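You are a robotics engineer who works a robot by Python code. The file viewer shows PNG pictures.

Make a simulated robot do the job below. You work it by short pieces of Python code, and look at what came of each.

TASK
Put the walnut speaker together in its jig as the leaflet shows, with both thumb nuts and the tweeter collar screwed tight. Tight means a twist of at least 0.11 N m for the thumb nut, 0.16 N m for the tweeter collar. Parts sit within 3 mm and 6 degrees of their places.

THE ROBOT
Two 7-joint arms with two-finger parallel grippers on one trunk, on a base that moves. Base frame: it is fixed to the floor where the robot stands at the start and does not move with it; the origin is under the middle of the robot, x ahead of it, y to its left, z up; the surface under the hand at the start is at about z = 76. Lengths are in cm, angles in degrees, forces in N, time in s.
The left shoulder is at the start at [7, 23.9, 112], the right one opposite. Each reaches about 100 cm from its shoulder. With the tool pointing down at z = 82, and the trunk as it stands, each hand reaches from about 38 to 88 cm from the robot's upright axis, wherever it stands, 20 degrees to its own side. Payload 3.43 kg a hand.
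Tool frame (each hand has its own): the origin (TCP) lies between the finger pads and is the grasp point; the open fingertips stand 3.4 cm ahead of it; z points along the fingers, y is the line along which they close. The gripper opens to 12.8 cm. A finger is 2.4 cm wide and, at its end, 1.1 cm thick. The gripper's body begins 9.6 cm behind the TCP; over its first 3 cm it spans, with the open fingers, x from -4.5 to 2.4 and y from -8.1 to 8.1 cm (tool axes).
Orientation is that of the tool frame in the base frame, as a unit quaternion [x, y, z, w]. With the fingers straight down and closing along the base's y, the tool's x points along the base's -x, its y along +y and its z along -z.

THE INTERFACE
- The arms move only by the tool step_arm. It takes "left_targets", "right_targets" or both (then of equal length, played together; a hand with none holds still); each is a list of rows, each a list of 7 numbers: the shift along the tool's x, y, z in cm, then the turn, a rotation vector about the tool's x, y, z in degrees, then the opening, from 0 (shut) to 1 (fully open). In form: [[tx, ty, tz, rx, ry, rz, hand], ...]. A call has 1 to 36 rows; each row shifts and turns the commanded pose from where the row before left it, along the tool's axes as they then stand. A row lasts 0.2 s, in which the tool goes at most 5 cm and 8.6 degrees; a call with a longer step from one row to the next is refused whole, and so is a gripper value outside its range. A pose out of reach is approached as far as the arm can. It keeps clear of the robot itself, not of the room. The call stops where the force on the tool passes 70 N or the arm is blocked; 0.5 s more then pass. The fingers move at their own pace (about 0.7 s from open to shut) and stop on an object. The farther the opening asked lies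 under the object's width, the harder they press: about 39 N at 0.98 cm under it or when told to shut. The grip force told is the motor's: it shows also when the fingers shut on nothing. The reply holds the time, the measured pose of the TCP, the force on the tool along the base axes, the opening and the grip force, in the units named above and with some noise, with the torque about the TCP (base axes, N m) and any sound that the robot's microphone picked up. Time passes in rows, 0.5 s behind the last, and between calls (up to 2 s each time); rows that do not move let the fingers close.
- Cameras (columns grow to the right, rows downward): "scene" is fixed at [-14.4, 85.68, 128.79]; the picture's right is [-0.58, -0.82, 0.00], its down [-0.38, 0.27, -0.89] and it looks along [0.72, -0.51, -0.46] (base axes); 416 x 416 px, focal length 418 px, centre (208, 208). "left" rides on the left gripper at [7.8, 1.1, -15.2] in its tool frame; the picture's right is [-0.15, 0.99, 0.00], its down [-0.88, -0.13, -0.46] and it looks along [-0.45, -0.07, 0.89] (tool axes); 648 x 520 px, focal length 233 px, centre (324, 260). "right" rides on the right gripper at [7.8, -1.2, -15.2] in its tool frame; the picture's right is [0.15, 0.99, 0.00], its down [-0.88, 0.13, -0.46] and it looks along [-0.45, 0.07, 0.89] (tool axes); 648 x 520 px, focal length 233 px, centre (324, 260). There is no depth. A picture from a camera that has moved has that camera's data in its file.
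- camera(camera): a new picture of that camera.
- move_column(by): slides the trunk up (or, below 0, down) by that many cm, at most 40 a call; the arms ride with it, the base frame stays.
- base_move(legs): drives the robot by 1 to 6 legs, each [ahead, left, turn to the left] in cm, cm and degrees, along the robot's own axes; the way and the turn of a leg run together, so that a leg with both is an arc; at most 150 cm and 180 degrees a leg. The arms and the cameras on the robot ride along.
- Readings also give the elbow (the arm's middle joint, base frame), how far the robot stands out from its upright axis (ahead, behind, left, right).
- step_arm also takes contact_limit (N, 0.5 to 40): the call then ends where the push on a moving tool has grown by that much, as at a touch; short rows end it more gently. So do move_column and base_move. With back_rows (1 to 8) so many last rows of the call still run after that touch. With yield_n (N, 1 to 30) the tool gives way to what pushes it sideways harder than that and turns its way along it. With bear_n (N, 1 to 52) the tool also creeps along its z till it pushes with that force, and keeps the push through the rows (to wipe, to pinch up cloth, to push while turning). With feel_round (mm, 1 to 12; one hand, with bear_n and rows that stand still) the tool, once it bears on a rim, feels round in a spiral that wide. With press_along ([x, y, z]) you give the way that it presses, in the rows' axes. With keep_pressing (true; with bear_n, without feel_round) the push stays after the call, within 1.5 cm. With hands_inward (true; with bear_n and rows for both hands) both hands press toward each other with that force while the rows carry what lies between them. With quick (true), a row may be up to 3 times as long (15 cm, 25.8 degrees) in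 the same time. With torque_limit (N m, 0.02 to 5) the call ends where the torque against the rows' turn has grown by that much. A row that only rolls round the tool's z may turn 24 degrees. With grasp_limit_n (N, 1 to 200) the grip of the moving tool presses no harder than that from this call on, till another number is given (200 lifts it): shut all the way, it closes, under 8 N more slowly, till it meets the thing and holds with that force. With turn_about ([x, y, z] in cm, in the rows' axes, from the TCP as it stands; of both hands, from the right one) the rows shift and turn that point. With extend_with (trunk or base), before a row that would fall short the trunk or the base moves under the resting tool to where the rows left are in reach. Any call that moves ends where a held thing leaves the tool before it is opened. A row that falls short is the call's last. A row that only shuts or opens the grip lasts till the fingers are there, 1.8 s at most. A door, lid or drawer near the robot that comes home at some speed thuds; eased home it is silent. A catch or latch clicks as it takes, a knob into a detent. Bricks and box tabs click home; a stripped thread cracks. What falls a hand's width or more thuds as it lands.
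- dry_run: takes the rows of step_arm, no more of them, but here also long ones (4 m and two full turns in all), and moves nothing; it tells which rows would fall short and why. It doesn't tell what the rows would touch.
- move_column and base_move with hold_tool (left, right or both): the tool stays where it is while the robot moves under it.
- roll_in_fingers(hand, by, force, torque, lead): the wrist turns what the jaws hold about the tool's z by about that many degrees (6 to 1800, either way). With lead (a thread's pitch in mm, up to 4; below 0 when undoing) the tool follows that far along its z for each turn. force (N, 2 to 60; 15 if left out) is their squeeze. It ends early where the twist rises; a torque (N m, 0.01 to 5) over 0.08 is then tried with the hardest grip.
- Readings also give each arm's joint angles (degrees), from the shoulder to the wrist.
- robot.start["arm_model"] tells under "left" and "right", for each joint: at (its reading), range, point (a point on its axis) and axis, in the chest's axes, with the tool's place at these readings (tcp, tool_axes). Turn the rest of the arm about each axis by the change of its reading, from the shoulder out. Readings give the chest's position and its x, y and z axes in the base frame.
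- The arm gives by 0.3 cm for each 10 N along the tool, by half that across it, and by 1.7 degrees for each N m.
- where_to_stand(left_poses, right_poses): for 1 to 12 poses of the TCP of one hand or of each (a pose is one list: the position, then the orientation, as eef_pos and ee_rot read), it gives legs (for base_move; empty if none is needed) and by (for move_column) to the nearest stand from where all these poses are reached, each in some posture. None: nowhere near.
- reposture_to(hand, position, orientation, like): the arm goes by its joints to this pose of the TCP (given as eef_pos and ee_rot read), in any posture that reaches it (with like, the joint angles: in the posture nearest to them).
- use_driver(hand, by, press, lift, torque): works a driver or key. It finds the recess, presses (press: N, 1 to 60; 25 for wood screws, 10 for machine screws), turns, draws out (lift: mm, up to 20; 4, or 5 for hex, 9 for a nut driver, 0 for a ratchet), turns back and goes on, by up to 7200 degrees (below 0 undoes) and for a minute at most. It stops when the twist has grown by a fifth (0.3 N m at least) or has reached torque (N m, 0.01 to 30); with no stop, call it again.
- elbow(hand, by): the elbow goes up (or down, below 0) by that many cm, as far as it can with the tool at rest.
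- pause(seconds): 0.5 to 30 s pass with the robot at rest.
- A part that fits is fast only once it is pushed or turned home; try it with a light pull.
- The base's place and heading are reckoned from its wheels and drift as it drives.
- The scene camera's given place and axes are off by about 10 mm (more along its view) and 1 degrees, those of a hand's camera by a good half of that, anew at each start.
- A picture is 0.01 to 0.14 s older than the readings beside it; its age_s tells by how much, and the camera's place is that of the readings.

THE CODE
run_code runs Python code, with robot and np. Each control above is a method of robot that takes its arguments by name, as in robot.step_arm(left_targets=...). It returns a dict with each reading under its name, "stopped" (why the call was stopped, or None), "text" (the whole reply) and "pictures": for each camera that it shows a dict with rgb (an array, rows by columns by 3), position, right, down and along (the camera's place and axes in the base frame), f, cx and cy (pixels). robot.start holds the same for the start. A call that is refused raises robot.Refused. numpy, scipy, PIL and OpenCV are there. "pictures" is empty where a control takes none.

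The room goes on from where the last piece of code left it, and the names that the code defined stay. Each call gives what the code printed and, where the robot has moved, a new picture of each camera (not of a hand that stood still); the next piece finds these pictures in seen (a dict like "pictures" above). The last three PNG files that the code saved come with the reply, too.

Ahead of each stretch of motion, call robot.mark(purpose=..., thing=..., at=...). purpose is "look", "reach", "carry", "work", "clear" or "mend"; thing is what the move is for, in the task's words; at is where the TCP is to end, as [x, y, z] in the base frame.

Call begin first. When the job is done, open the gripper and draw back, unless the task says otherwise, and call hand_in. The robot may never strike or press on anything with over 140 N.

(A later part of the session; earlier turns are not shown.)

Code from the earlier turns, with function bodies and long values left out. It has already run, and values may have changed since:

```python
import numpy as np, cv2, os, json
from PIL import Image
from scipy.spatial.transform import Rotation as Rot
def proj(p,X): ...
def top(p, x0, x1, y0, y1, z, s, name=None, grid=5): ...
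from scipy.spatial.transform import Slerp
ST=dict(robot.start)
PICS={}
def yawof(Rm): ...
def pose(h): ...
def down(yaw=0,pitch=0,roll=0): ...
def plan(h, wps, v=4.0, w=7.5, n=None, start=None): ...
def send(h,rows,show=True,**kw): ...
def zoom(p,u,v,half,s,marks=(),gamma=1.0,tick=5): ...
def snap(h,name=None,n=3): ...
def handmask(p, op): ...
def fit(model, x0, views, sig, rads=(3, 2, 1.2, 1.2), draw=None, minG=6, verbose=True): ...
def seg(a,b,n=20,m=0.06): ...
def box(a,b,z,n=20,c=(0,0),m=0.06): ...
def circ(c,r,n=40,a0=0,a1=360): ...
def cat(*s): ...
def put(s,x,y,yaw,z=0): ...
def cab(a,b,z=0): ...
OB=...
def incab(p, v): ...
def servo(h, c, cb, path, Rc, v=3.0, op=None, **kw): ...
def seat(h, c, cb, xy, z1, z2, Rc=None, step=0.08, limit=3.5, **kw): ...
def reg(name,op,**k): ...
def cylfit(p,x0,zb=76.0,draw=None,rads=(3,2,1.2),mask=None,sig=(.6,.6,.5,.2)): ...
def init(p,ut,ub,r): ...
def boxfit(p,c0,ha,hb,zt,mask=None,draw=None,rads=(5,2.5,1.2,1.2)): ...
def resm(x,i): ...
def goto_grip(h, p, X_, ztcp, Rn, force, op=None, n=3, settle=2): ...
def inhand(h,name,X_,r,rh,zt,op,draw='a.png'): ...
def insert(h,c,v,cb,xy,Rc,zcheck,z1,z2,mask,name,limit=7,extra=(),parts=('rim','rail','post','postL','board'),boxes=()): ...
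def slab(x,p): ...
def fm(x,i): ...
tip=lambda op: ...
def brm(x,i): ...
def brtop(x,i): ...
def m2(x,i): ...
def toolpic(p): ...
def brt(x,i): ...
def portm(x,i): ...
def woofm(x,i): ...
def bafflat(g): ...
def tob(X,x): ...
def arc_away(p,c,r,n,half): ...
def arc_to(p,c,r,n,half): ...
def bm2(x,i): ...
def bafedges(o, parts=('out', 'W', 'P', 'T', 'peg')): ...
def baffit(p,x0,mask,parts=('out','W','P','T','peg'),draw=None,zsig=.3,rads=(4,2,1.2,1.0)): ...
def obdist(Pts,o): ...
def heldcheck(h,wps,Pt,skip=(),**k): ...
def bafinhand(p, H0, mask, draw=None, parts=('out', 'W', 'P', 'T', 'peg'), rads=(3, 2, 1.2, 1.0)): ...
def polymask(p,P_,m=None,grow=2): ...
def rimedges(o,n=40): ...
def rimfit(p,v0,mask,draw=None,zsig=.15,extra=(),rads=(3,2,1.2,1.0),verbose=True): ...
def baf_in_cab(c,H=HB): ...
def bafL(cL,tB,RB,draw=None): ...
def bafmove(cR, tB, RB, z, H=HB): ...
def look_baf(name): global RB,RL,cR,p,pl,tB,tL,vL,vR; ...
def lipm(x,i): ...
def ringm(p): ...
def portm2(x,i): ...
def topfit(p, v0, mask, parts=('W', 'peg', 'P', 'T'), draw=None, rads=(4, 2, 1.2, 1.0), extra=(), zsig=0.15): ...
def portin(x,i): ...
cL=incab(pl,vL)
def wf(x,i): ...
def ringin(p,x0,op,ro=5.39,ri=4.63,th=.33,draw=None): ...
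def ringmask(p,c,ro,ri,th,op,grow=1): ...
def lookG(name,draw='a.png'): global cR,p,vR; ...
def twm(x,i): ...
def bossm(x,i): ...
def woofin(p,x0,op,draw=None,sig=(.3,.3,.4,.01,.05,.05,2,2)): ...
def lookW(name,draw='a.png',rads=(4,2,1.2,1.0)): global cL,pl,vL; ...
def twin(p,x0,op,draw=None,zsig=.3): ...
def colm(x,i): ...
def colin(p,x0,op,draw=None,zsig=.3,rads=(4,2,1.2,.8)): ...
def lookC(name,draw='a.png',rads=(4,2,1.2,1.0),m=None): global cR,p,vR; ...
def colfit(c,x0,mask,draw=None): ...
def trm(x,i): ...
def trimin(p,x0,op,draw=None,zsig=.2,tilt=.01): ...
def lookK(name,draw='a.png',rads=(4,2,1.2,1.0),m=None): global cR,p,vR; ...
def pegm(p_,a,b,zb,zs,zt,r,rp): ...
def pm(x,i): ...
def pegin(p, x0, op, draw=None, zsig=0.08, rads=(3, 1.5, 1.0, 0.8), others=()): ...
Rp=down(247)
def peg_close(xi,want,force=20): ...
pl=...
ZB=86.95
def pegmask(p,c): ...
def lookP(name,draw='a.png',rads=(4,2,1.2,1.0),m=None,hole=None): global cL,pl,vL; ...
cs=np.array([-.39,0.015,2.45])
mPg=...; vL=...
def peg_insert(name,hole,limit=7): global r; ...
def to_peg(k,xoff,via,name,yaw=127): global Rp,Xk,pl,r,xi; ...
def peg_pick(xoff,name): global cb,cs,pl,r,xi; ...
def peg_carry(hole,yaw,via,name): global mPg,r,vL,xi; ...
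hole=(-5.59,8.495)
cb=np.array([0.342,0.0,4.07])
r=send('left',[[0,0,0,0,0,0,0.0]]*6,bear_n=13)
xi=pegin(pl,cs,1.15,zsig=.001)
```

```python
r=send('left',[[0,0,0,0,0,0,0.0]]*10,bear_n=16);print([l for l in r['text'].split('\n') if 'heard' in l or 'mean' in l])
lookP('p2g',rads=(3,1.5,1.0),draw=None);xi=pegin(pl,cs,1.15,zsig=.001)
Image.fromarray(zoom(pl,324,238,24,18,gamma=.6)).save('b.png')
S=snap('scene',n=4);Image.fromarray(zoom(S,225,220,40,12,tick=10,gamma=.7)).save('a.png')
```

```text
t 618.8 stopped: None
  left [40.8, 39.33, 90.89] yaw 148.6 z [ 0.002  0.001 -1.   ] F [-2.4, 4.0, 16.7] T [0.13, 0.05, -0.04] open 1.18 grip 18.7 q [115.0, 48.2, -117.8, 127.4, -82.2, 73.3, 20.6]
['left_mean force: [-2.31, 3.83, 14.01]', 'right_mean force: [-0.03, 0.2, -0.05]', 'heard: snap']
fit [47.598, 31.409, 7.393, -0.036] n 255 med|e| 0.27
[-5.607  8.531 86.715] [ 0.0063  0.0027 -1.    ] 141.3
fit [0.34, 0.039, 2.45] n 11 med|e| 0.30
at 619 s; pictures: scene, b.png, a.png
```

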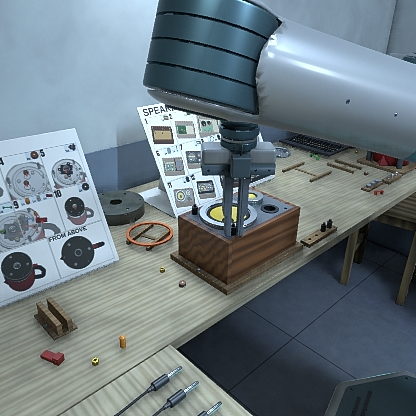

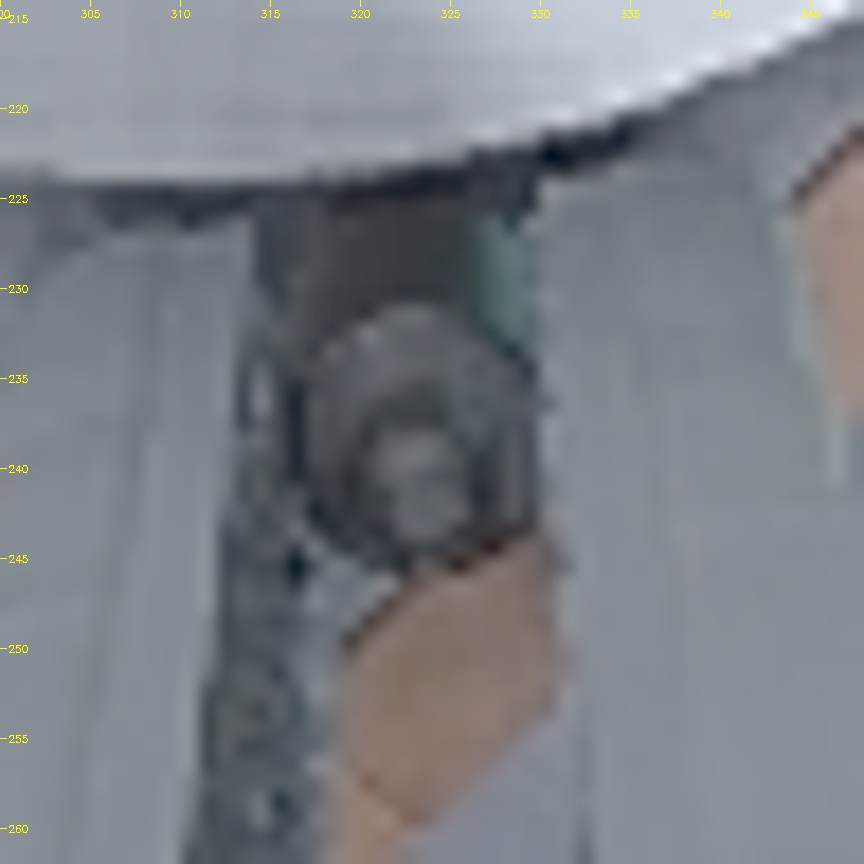

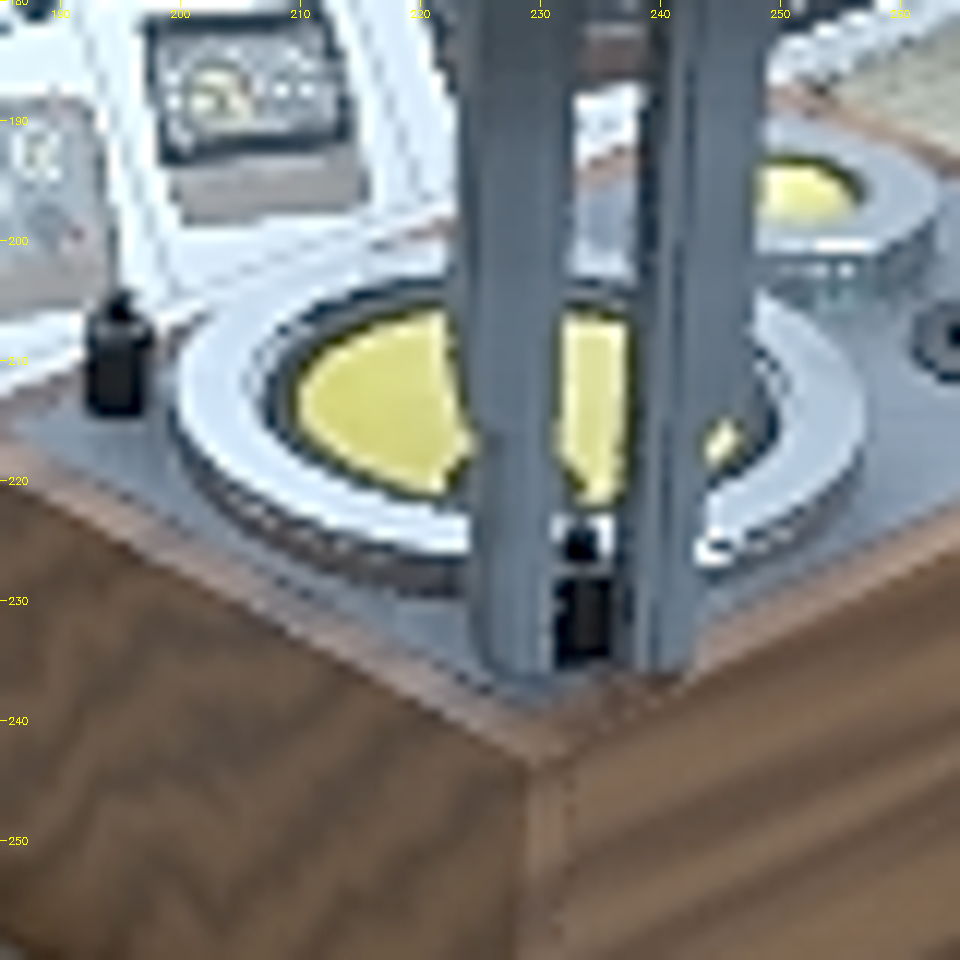

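```python
OB['peg2']=(cab(-5.59,8.5,88.2),.65,1.3,None)
ok=to_peg(2,0.0,[(cab(-6.3,-2,95.2),down(140),None),(cab(-7.7,-18,94),down(129),None)],'p3a')
hole=(5.59,-8.495)
if ok and peg_pick(0.0,'p3'): peg_carry(hole,147,[(cab(-3,-16.5,94.6),down(135),None)],'p3')
```

```text
12 rows; ik 0 [  96.    6. -103.  123.  -91.   76.   41.] every row is in reach
    ((0.7, 'fing', 'peg2'), 0, [41.0, 38.0, 94.0])
    ((1.4, 'fing', 'peg2'), 1, [41.0, 35.0, 94.0])
t 624.1 stopped: None
  left [42.68, 8.48, 84.0] yaw 127.3 z [ 0.003 -0.013 -1.   ] F [0.1, 0.1, 0.3] T [0.01, 0.01, 0.02] open 2.14 grip 0.0 q [105.8, 3.1, -112.6, 123.9, -88.8, 62.8, 42.7]
fit [-0.226, 0.143, 5.286] n 67 med|e| 0.09
[42.26211381  8.72670892 78.72555834] [42.495652    8.68872075 84.01254806] [41.74, 39.3, 122.37]
t 625.2 stopped: None
  left [42.38, 8.65, 81.07] yaw 126.8 z [ 0. -0. -1.] F [0.6, 0.5, -0.1] T [-0.01, -0.01, 0.0] open 2.14 grip 0.1 q [104.1, 1.7, -115.2, 123.4, -91.5, 61.8, 43.7]
fit [0.026, 0.056, 2.4] n 35 med|e| 0.16
t 626.9 stopped: None
  left [42.38, 8.63, 81.08] yaw 126.8 z [-0.007  0.004 -1.   ] F [-0.7, 0.0, 0.6] T [-0.02, 0.05, 0.02] open 1.18 grip 15.8 q [104.0, 1.8, -115.2, 123.2, -91.2, 61.9, 43.3]
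fit [-0.022, 0.004, 2.45] n 16 med|e| 0.18
[('top', (0.6, 11)), ('cF', (1.6, 11)), ('cR', (2.4, 11)), ('cN', (6.7, 6)), ('peg1', (16.3, 11))]
t 629.9 stopped: None
  left [54.71, 23.3, 93.04] yaw 147.0 z [ 0.006  0.    -1.   ] F [0.3, 0.2, -0.4] T [0.0, -0.03, 0.0] open 1.17 grip 16.4 q [111.5, 19.4, -110.8, 106.6, -74.1, 72.0, 25.9]
fit [47.512, 31.39, 7.383, -0.124] n 100 med|e| 0.22
[ 5.941 -8.844 88.991] [ 0.0053  0.0016 -1.    ] 139.7
fit [-0.026, -0.003, 2.45] n 12 med|e| 0.16
at 630 s; pictures: scene, left, b.png, a.png, c.png
```

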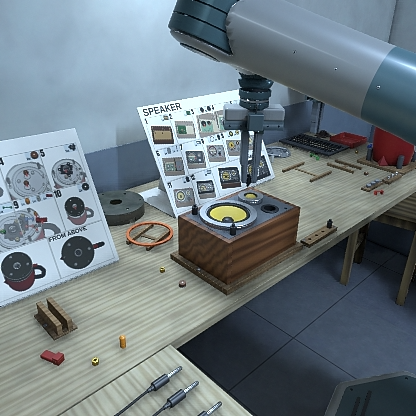

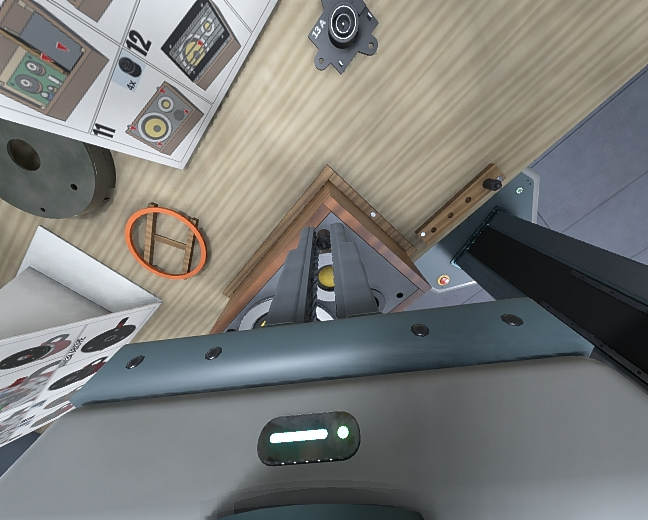

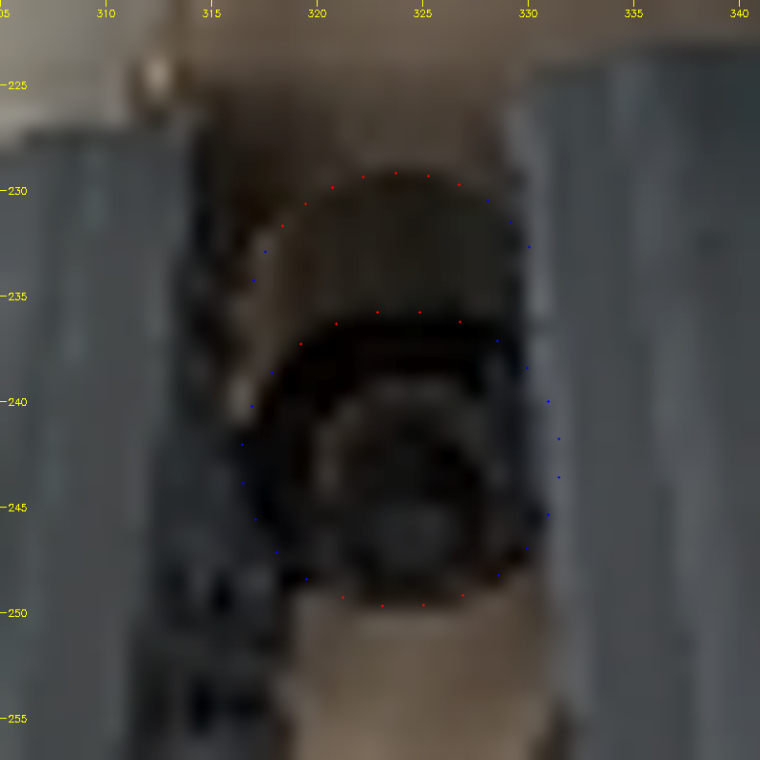

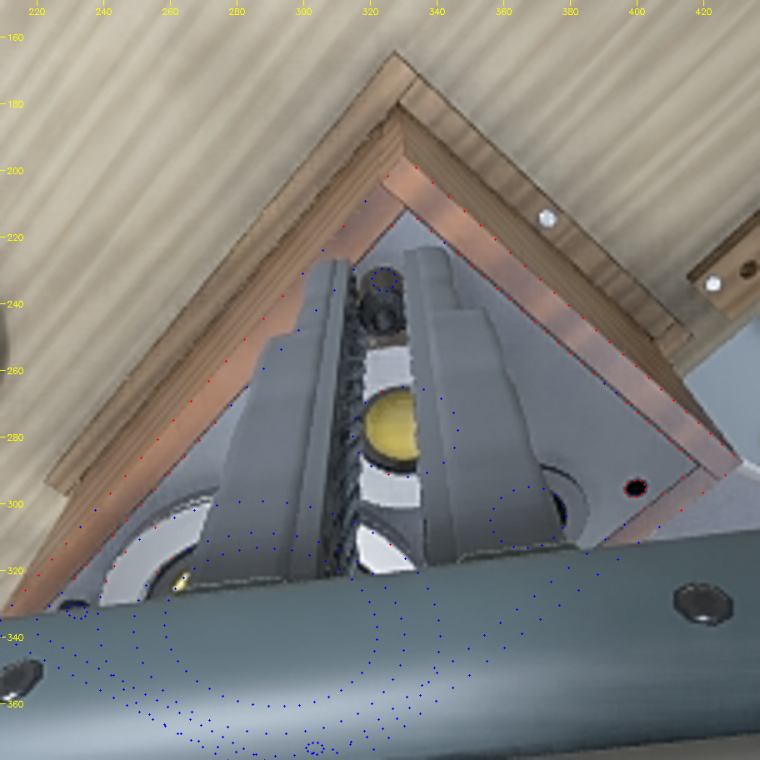

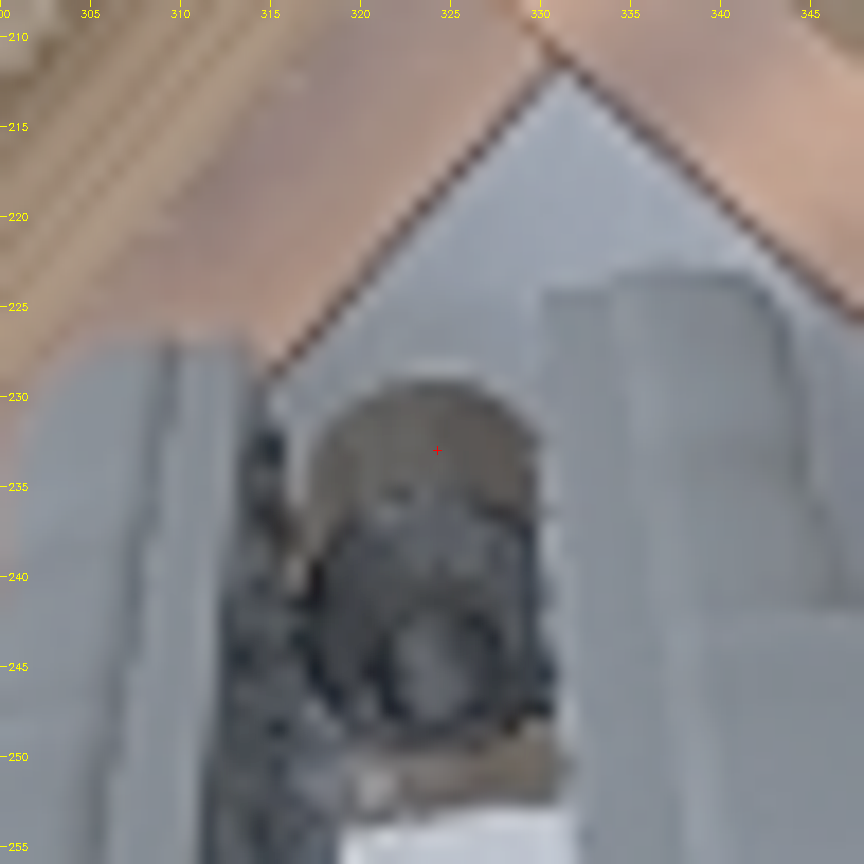

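```python
def peg_insert(name,hole,limit=16):
    global r
    now=cL['tcp']+cL['R']@cb;xy=now[:2]+(np.array(hole)-now[:2])*.85
    Rc=Slerp([0,1],Rot.from_matrix([cL['R'],down(yawof(cL['R']))]))(.6).as_matrix()
    servo('left',cL,cb,[(*xy,ZB+1.25)],Rc,v=0.8)
    lookP(name+'a',rads=(3,1.5,1.0),draw=None);now=cL['tcp']+cL['R']@cb;xy=now[:2]+(np.array(hole)-now[:2])*.7
    r=seat('left',cL,cb,xy,ZB+0.95,ZB-1.0,Rc=cL['R'],step=.1,limit=limit)
    lookP(name+'b',rads=(3,1.5,1.0),draw=None)
    Image.fromarray(zoom(pl,324,238,24,18,gamma=.6)).save('b.png')
cb=np.array([-0.0,0.0,4.03])
peg_insert('p3e',hole)
```

```text
t 632.0 stopped: None
  left [54.17, 23.74, 92.35] yaw 147.0 z [ 0.001  0.002 -1.   ] F [1.3, 0.2, 0.0] T [0.0, 0.02, 0.0] open 1.17 grip 16.4 q [110.9, 19.9, -111.2, 107.2, -74.8, 71.7, 26.1]
fit [47.465, 31.508, 7.399, -0.003] n 113 med|e| 0.28
[ 5.557 -8.415 88.253] [-0.0023  0.0037 -1.    ] 139.6
t 636.7 stopped: stopped in row 21 (left hand): the force on the tool changed by as much as was asked; the commanded pose now lies on the row's line, as far along as the tool got
  left [54.25, 23.66, 90.83] yaw 147.0 z [ 0.001 -0.002 -1.   ] F [-0.4, 0.3, 2.2] T [-0.04, -0.03, 0.0] open 1.18 grip 18.8 q [109.5, 19.8, -111.6, 107.2, -76.2, 70.9, 26.5]
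['heard: snap']
fit [47.503, 31.395, 7.551, 0.035] n 86 med|e| 0.19
[ 5.61  -8.527 86.805] [ 2.0e-04 -2.5e-03 -1.0e+00] 139.4
at 637 s; pictures: scene, left, b.png
```

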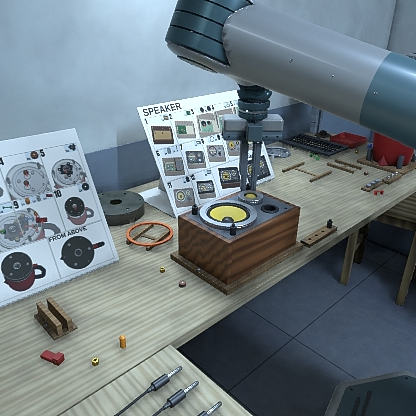

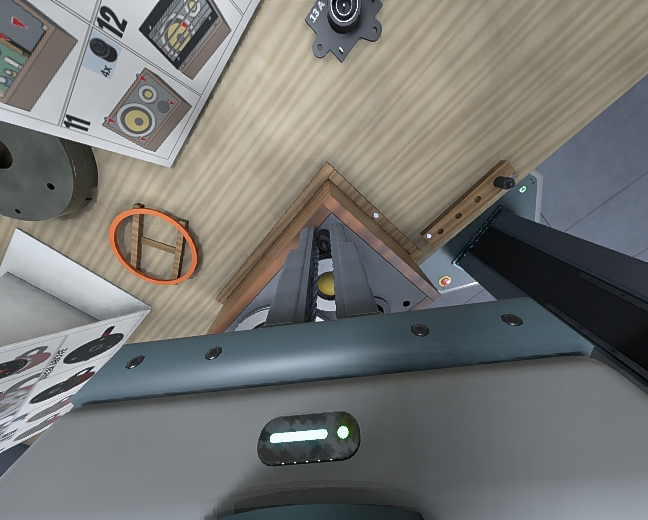

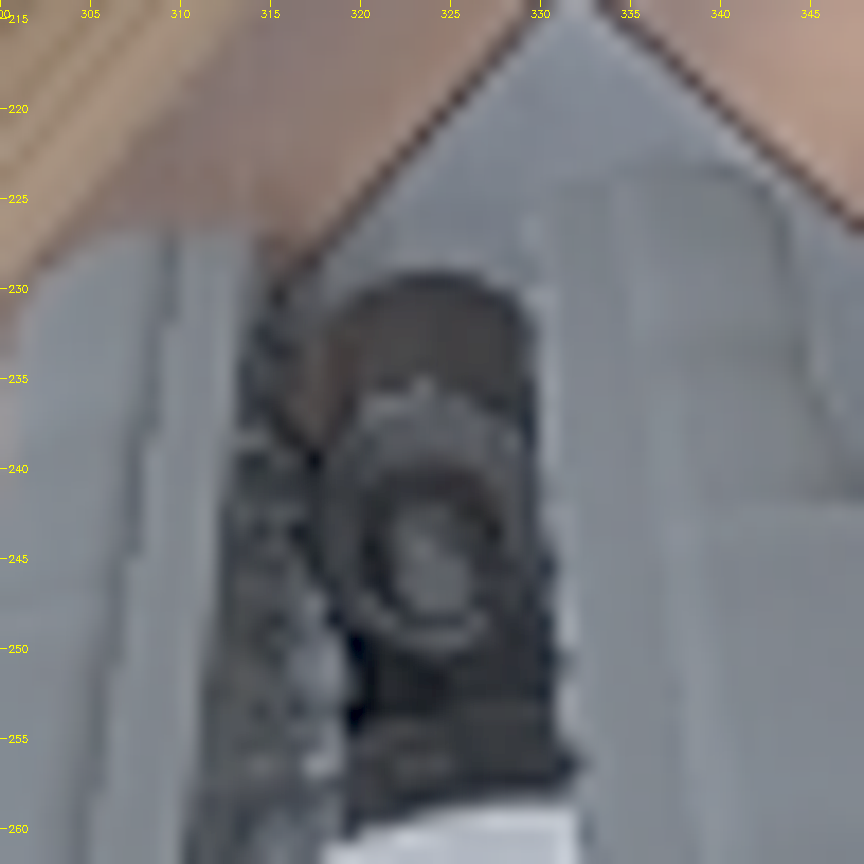

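```python
OB['peg3']=(cab(5.59,-8.5,88.2),.65,1.3,None)
ok=to_peg(3,0.0,[(cab(0,-16,94.3),down(138),None)],'p4a')
hole=(-5.59,-8.495)
def peg_pick(xoff,name,zs=2.4):
    global r,pl,xi,cs,cb
    Tg=Xk+[0,0,zs]-Rp@np.array([xoff,0,0])
    rows,_,_=plan('left',[(Tg,Rp,2.1)],v=1.1,start=(pl['tcp'],pl['R']));r=send('left',rows)
    pl=snap('left',name+'b',n=4);xi=pegin(pl,[xoff,0,zs],2.1,zsig=.04)
    if not(abs(xi[1])<.35 and abs(xi[2]-zs)<.3): return False
    r=peg_close(xi,[xoff,0,zs],22)
    pl=snap('left',name+'c',n=4);xi=pegin(pl,[xi[0],0,zs],1.15,draw='b.png',zsig=.001);cs=np.array([xi[0],0.0,zs]);cb=cs+[0,0,1.62]
    return ST['left_opening']>1.0
if ok and peg_pick(0.0,'p4',2.65): peg_carry(hole,127,[(cab(-7.2,-17.5,94.6),down(127),None)],'p4')
```

```text
10 rows; ik 0 [  96.    2. -103.  121.  -91.   76.   43.] every row is in reach
    ((1.0, 'fing', 'peg3'), 0, [54.0, 22.0, 94.0])
    ((1.6, 'fing', 'peg3'), 1, [53.0, 20.0, 94.0])
t 641.6 stopped: None
  left [42.95, 5.9, 83.74] yaw 127.0 z [-0.004 -0.    -1.   ] F [0.2, 0.1, 0.3] T [0.03, 0.03, -0.01] open 2.18 grip 0.1 q [105.5, -1.1, -111.9, 121.3, -87.7, 63.2, 43.8]
fit [0.066, 0.078, 4.893] n 36 med|e| 0.12
[42.72509004  5.902871   78.73671711] [42.75225813  6.00305908 83.62928633] [42.41, 36.24, 122.49]
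t 642.8 stopped: None
  left [42.83, 5.89, 81.58] yaw 127.0 z [-0.004 -0.    -1.   ] F [0.1, -0.1, -0.5] T [0.0, -0.04, 0.05] open 2.18 grip 0.0 q [103.3, -1.9, -113.8, 120.6, -90.5, 62.5, 44.8]
fit [-0.008, 0.004, 2.634] n 35 med|e| 0.13
t 643.5 stopped: None
  left [42.88, 5.92, 81.61] yaw 126.8 z [-0.001 -0.002 -1.   ] F [-0.2, -0.4, 0.5] T [0.03, 0.04, 0.02] open 1.18 grip 20.2 q [103.3, -1.8, -113.8, 120.8, -90.8, 62.4, 44.5]
fit [-0.028, 0.004, 2.65] n 16 med|e| 0.08
[('top', (0.6, 9)), ('cN', (1.6, 9)), ('cR', (2.4, 9)), ('peg3', (10.5, 9)), ('cF', (12.2, 9))]
t 646.1 stopped: None
  left [43.46, 22.12, 93.23] yaw 127.1 z [-0.003 -0.001 -1.   ] F [0.1, -0.4, -0.1] T [0.01, 0.01, -0.02] open 1.18 grip 20.2 q [113.2, 24.7, -108.5, 127.2, -77.6, 71.1, 22.1]
fit [47.428, 31.499, 7.326, -0.172] n 184 med|e| 0.22
[-5.354 -8.703 89.077] [-2.5e-03  3.0e-04 -1.0e+00] 119.8
fit [-0.03, 0.012, 2.65] n 15 med|e| 0.11
at 646 s; pictures: scene, left, b.png, a.png, c.png
```

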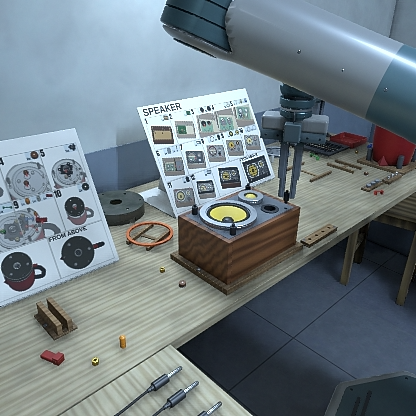

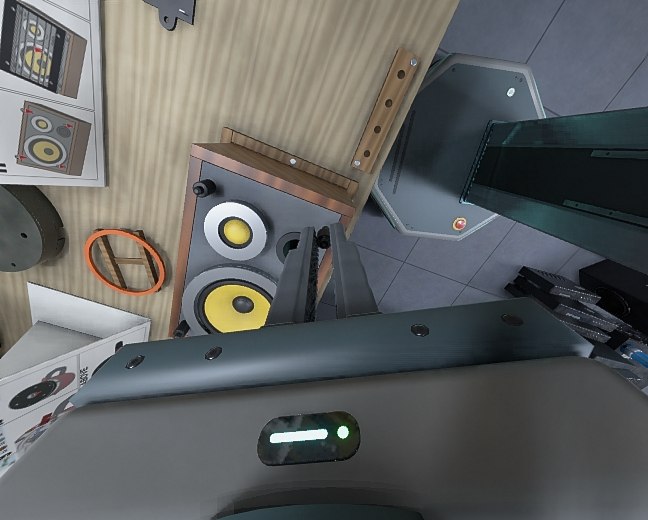

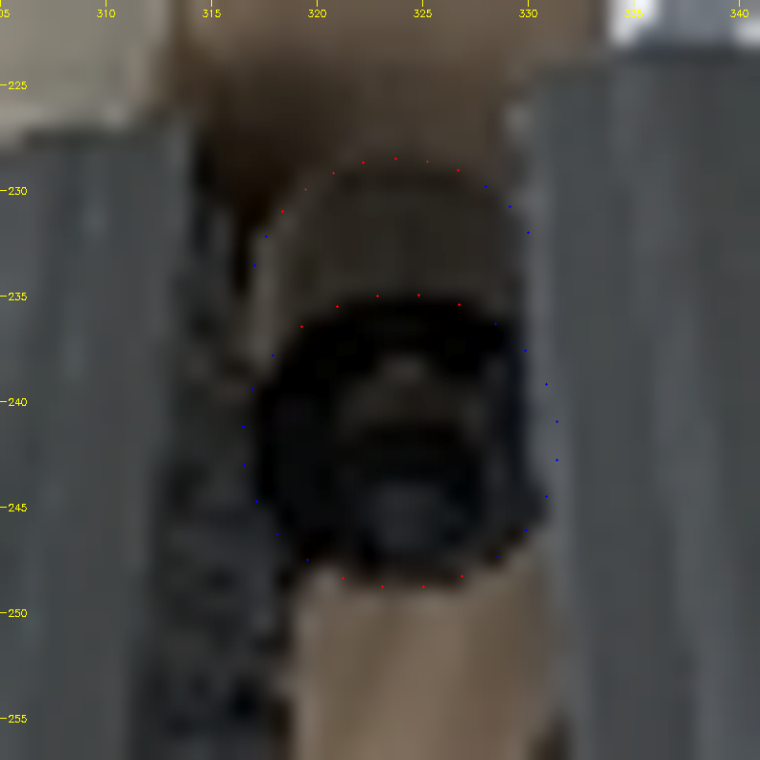

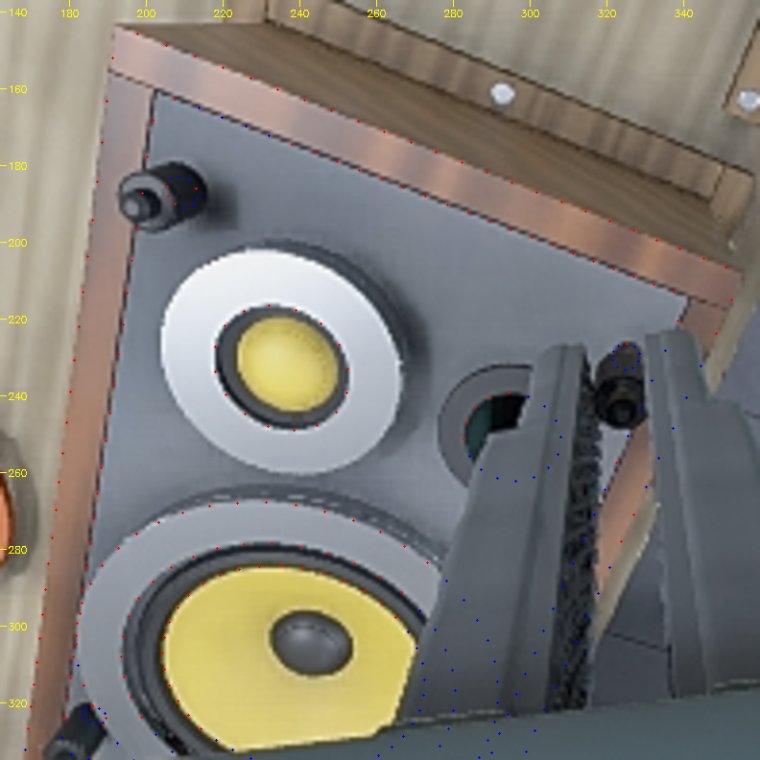

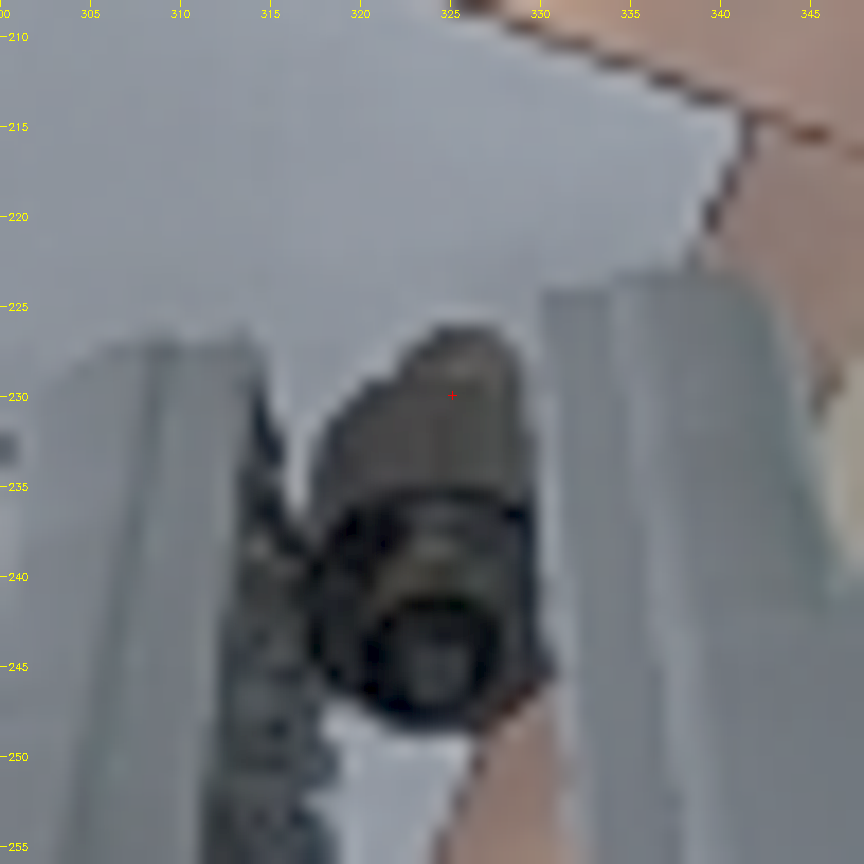

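```python
import inspect
peg_insert('p4e',hole)
```

```text
t 647.0 stopped: None
  left [43.27, 22.25, 92.47] yaw 127.1 z [-0.003 -0.001 -1.   ] F [0.2, 0.0, 0.1] T [0.02, 0.01, 0.02] open 1.18 grip 20.2 q [112.6, 24.8, -109.0, 127.8, -78.9, 70.7, 22.7]
fit [47.675, 31.486, 7.23, -0.214] n 182 med|e| 0.21
[-5.529 -8.57  88.305] [-0.0025  0.001  -1.    ] 119.9
t 651.1 stopped: stopped in row 18 (left hand): the force on the tool changed by as much as was asked; the commanded pose now lies on the row's line, as far along as the tool got
  left [43.29, 22.24, 91.34] yaw 127.1 z [-0.005 -0.002 -1.   ] F [-1.2, 0.0, 2.6] T [0.0, 0.03, -0.02] open 1.18 grip 19.6 q [111.2, 24.6, -109.6, 127.8, -80.5, 70.3, 23.2]
['heard: snap']
fit [47.419, 31.558, 7.376, -0.108] n 176 med|e| 0.23
[-5.577 -8.58  87.104] [-0.004   0.0011 -1.    ] 119.8
at 651 s; pictures: scene, left, b.png
```

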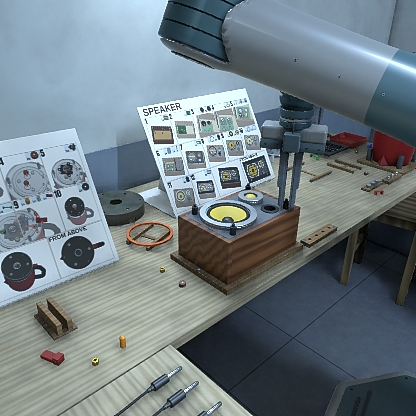

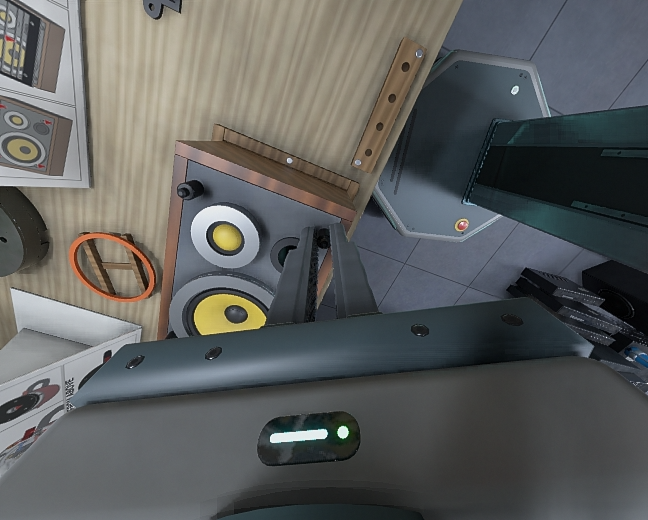

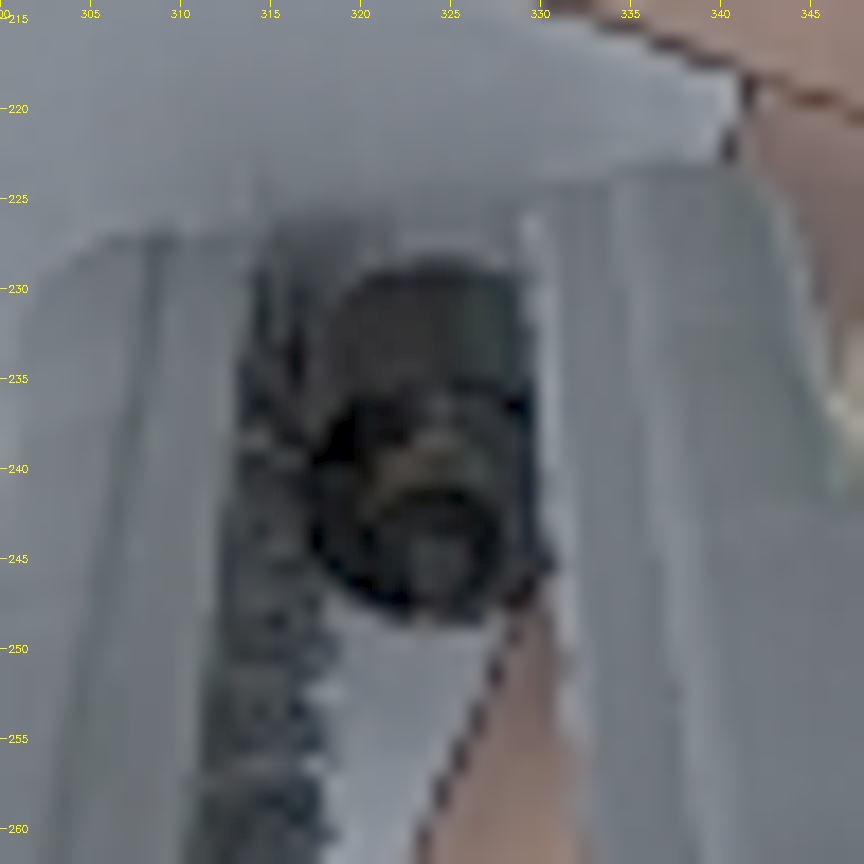

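```python
g0=snap('right','gr1',n=6)
Image.fromarray(zoom(g0,324,200,200,3,gamma=.7)).save('a.png')
```

```text
at 651 s; pictures: a.png
```

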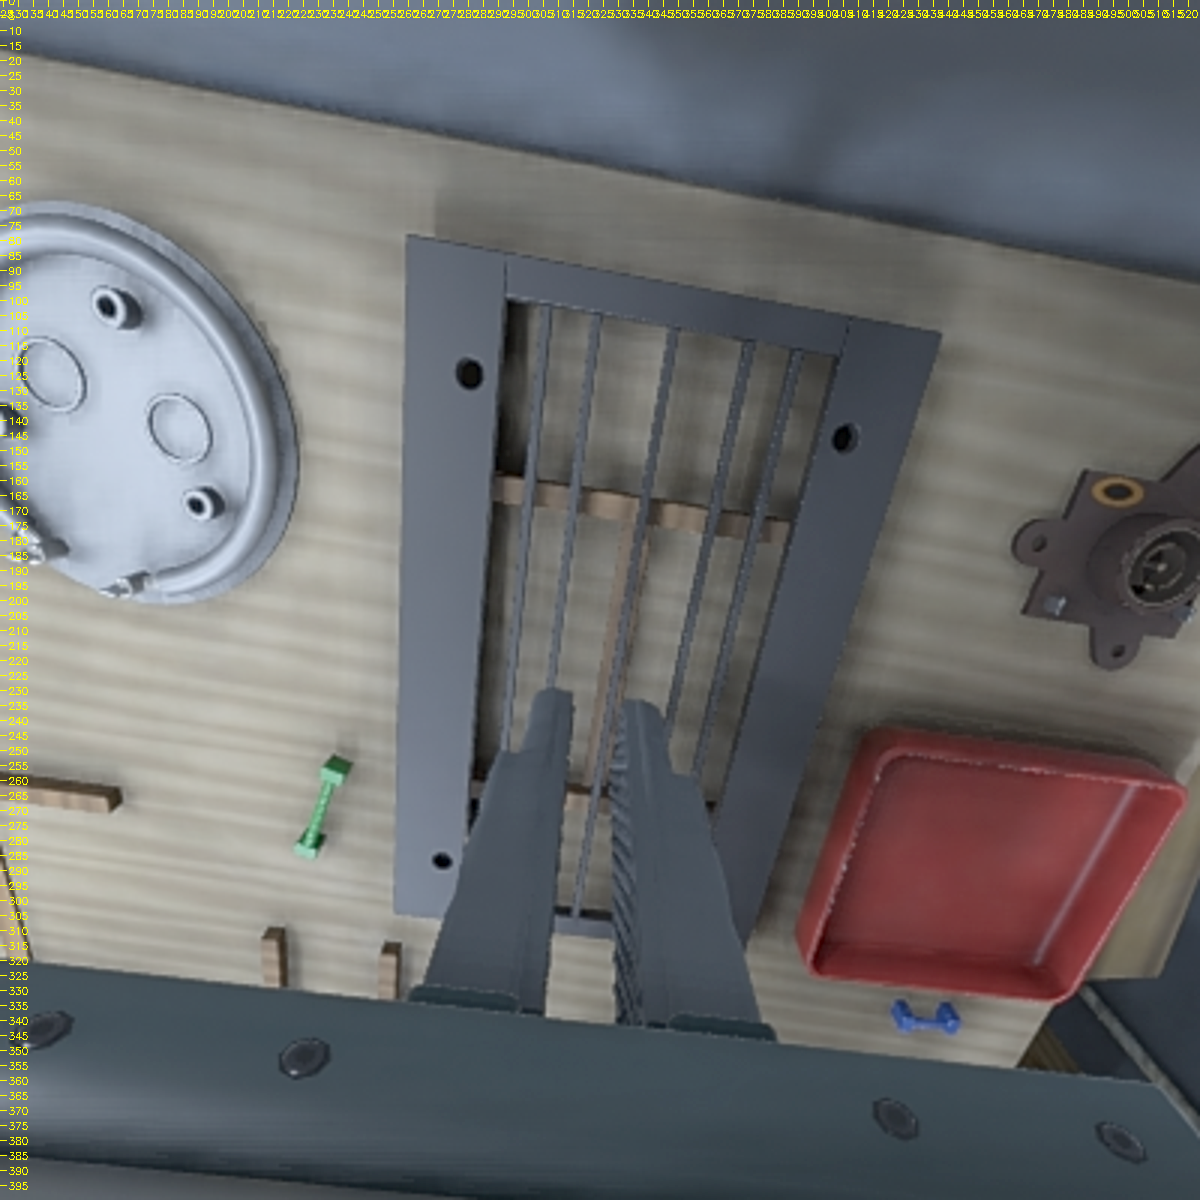

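```python
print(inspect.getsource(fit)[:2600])
vG=[90,-42.7,7.6,0]
q=incab(g0,vG)
im=top(q,-13,13,-9,9,77.5,45,None,grid=1)
Image.fromarray((255*(im/255.)**.7).astype(np.uint8)).save('a.png')
print(g0['position'],g0['tcp'])
```

```text
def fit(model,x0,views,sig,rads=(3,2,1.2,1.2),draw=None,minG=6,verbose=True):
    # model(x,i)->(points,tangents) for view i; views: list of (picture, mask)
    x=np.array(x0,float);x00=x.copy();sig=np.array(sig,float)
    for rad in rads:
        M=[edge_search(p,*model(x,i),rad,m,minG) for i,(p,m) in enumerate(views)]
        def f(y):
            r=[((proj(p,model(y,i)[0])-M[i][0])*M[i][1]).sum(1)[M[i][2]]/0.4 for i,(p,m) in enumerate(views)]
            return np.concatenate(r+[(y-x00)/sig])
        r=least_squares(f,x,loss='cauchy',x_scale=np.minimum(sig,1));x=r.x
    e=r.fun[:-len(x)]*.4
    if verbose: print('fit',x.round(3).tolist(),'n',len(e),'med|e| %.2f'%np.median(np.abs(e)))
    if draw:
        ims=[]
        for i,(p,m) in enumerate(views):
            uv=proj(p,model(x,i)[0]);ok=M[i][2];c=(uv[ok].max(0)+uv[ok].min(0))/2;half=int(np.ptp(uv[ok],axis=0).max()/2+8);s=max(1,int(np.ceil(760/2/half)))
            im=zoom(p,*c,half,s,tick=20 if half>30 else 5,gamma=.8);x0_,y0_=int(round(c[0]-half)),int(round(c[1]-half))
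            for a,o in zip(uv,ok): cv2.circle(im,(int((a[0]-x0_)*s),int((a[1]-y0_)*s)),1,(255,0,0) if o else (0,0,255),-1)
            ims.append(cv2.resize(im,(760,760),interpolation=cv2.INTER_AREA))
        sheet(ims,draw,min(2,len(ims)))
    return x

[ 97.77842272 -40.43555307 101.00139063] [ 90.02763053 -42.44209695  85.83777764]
at 651 s; pictures: a.png
```

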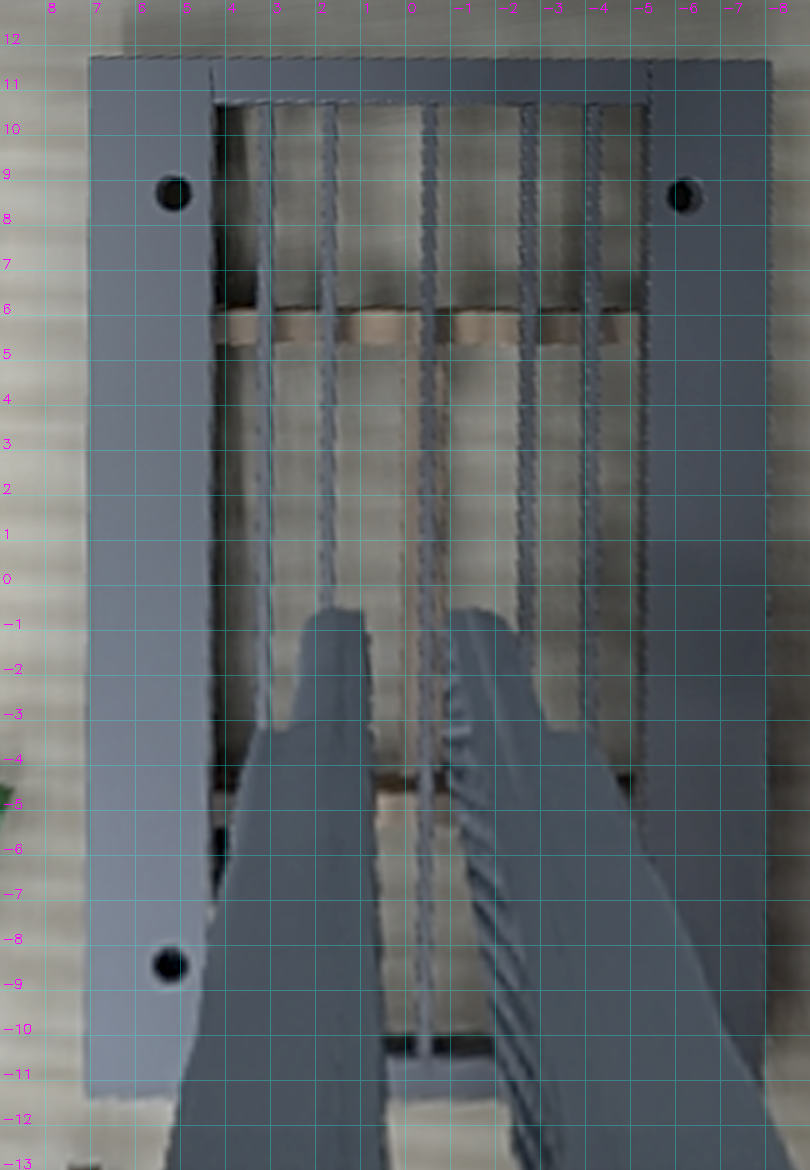

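```python
HOL=[(5.59,8.495),(-5.59,8.495),(5.59,-8.495),(-5.59,-8.495)]
def grm(a=7.5,b=11.5,ia=4.8,ib=10.5,rh=.39,bars=False,bw=.15,bz=0):
    L=[box(a,b,0,30,m=.03),box(ia,ib,0,30,m=.03)]+[circ((x,y,0),rh,20) for x,y in HOL]
    if bars:
        for c in (0,2.2,-2.2,3.6,-3.6):
            for s in(-1,1): L.append(seg((c+s*bw,-10.5,bz),(c+s*bw,10.5,bz),24))
    return cat(*L)
mG=handmask(g0,1.26)
x=fit(lambda x,i:put(grm(*x[4:9]),x[0],x[1],x[2],x[3]),[90.2,-43.15,-82.4,77.6,7.5,11.5,4.8,10.5,.39],[(g0,mG)],[1,1,2,1,.3,.3,.3,.3,.1],minG=4,rads=(4,2,1.2,1.0),draw='a.png')
x2=fit(lambda x,i:put(grm(),x[0],x[1],x[2],x[3]),x[:4],[(g0,mG)],[1,1,2,1],minG=4,rads=(2,1.2,1.0))
Image.fromarray(zoom(g0,326,305,20,20,gamma=.7)).save('b.png')
Image.fromarray(zoom(g0,400,135,30,14,gamma=.7)).save('c.png')
```

```text
fit [90.237, -43.161, -82.747, 77.76, 7.506, 11.506, 4.803, 10.49, 0.38] n 228 med|e| 0.16
fit [90.241, -43.159, -82.733, 77.773] n 223 med|e| 0.18
at 651 s; pictures: a.png, b.png, c.png
```

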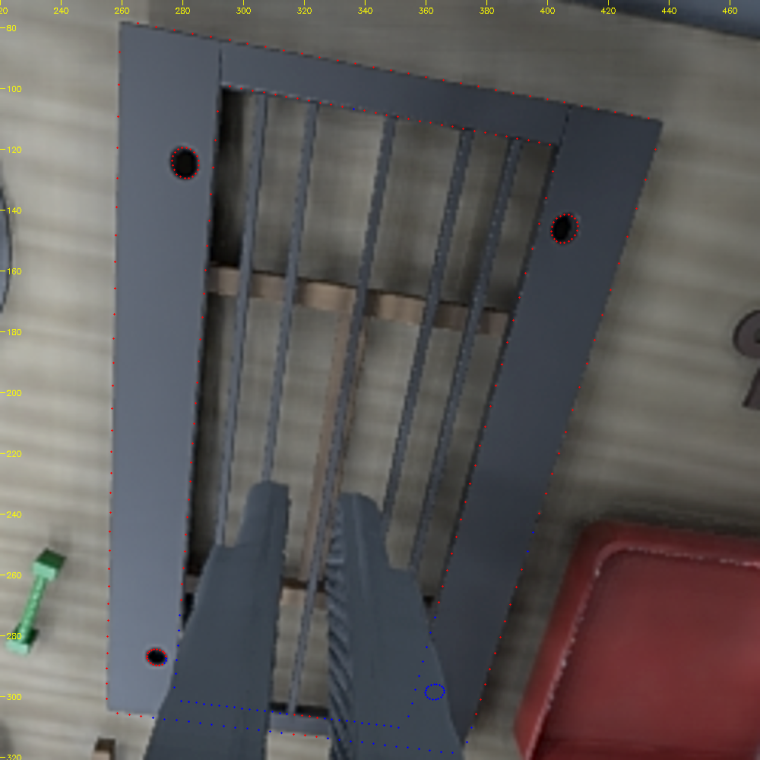

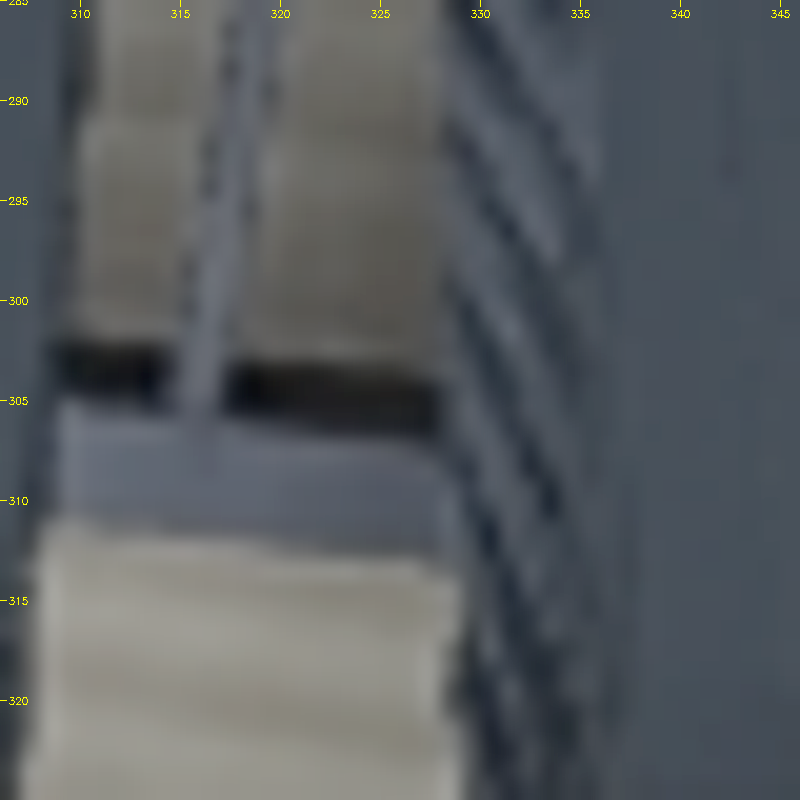

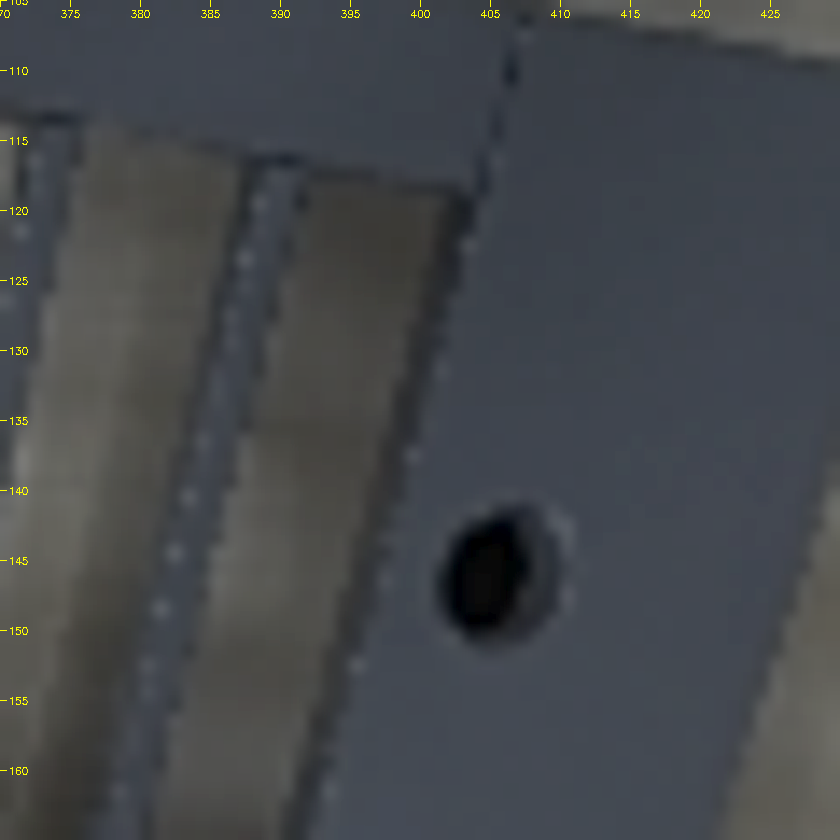

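```python
vG=np.array(x2);q=incab(g0,vG);print(q['position'],q['tcp'],yawof(q['R']))
from scipy.ndimage import map_coordinates
def prof(q,A,B,z=0):
    P_=np.array([[[a,b,z] for a in A] for b in B]).reshape(-1,3);uv=proj(q,P_)
    return np.stack([map_coordinates(q['rgb'][...,k].astype(float),[uv[:,1]-.5,uv[:,0]-.5],order=3) for k in range(3)],-1).reshape(len(B),len(A),3).mean(0)
A=np.arange(-5.4,5.4,.02)
try:
    import matplotlib; matplotlib.use('Agg'); import matplotlib.pyplot as plt; ok=True
except Exception as e: ok=False;print(e)
im=np.zeros((900,len(A)*2,3),np.uint8)+255
for j,(b0,b1) in enumerate([(6.8,10),(0,4.8),(5.4,5.8)]):
    pr=prof(q,A,np.linspace(b0,b1,80))
    for k,c in enumerate([(255,0,0),(0,160,0),(0,0,255)]):
        pts=np.stack([np.arange(len(A))*2,300*(j+1)-pr[:,k]*1.8-20],1).astype(np.int32);cv2.polylines(im,[pts],False,c,1)
    im[300*j:300*j+30]=np.repeat(np.clip(255*(pr/255)**.7,0,255),2,0)[None].astype(np.uint8)
for a in np.arange(-5,5.1,.5):
    u=int((a+5.4)/.02*2);cv2.line(im,(u,0),(u,900),(200,200,200),1);cv2.putText(im,'%g'%a,(u-8,895),0,.4,(0,0,0),1)
Image.fromarray(im).save('a.png')
print([k for k in PICS][-80:])
```

```text
[-1.74842949  7.82162763 23.22861596] [-0.73848622 -0.12072797  8.06500297] -89.84130726606688
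No module named 'matplotlib'
['po5', 'po6', 'po7', 'po8', 'po9', 'w0', 'g1', 'g2', 'g3', 'g4', 'g5', 'g5L', 'g6', 'g7', 'g8', 'g9', 'g9L', 'g10', 't0', 'w1', 'w2', 'w3', 'w4', 'w5', 'w6', 'w7', 'w8', 'w9', 't1', 't2', 't3', 't4', 't5', 't6', 't7', 'c0', 'c1', 'c2', 'c3', 'c4', 'c5', 'c5L', 'c6', 'c7', 'k0', 'k1', 'k2', 'k3', 'k4', 'k5', 'k6', 'p1a', 'gr0', 'p1b', 'p1c', 'p1d', 'p1ea', 'p1eb', 'p1f', 'p2a', 'p2b', 'p2c', 'p2d', 'p2ea', 'p2eb', 'p2f', 'p2g', 'p3a', 'p3b', 'p3c', 'p3d', 'p3ea', 'p3eb', 'p4a', 'p4b', 'p4c', 'p4d', 'p4ea', 'p4eb', 'gr1']
at 651 s; pictures: a.png
```

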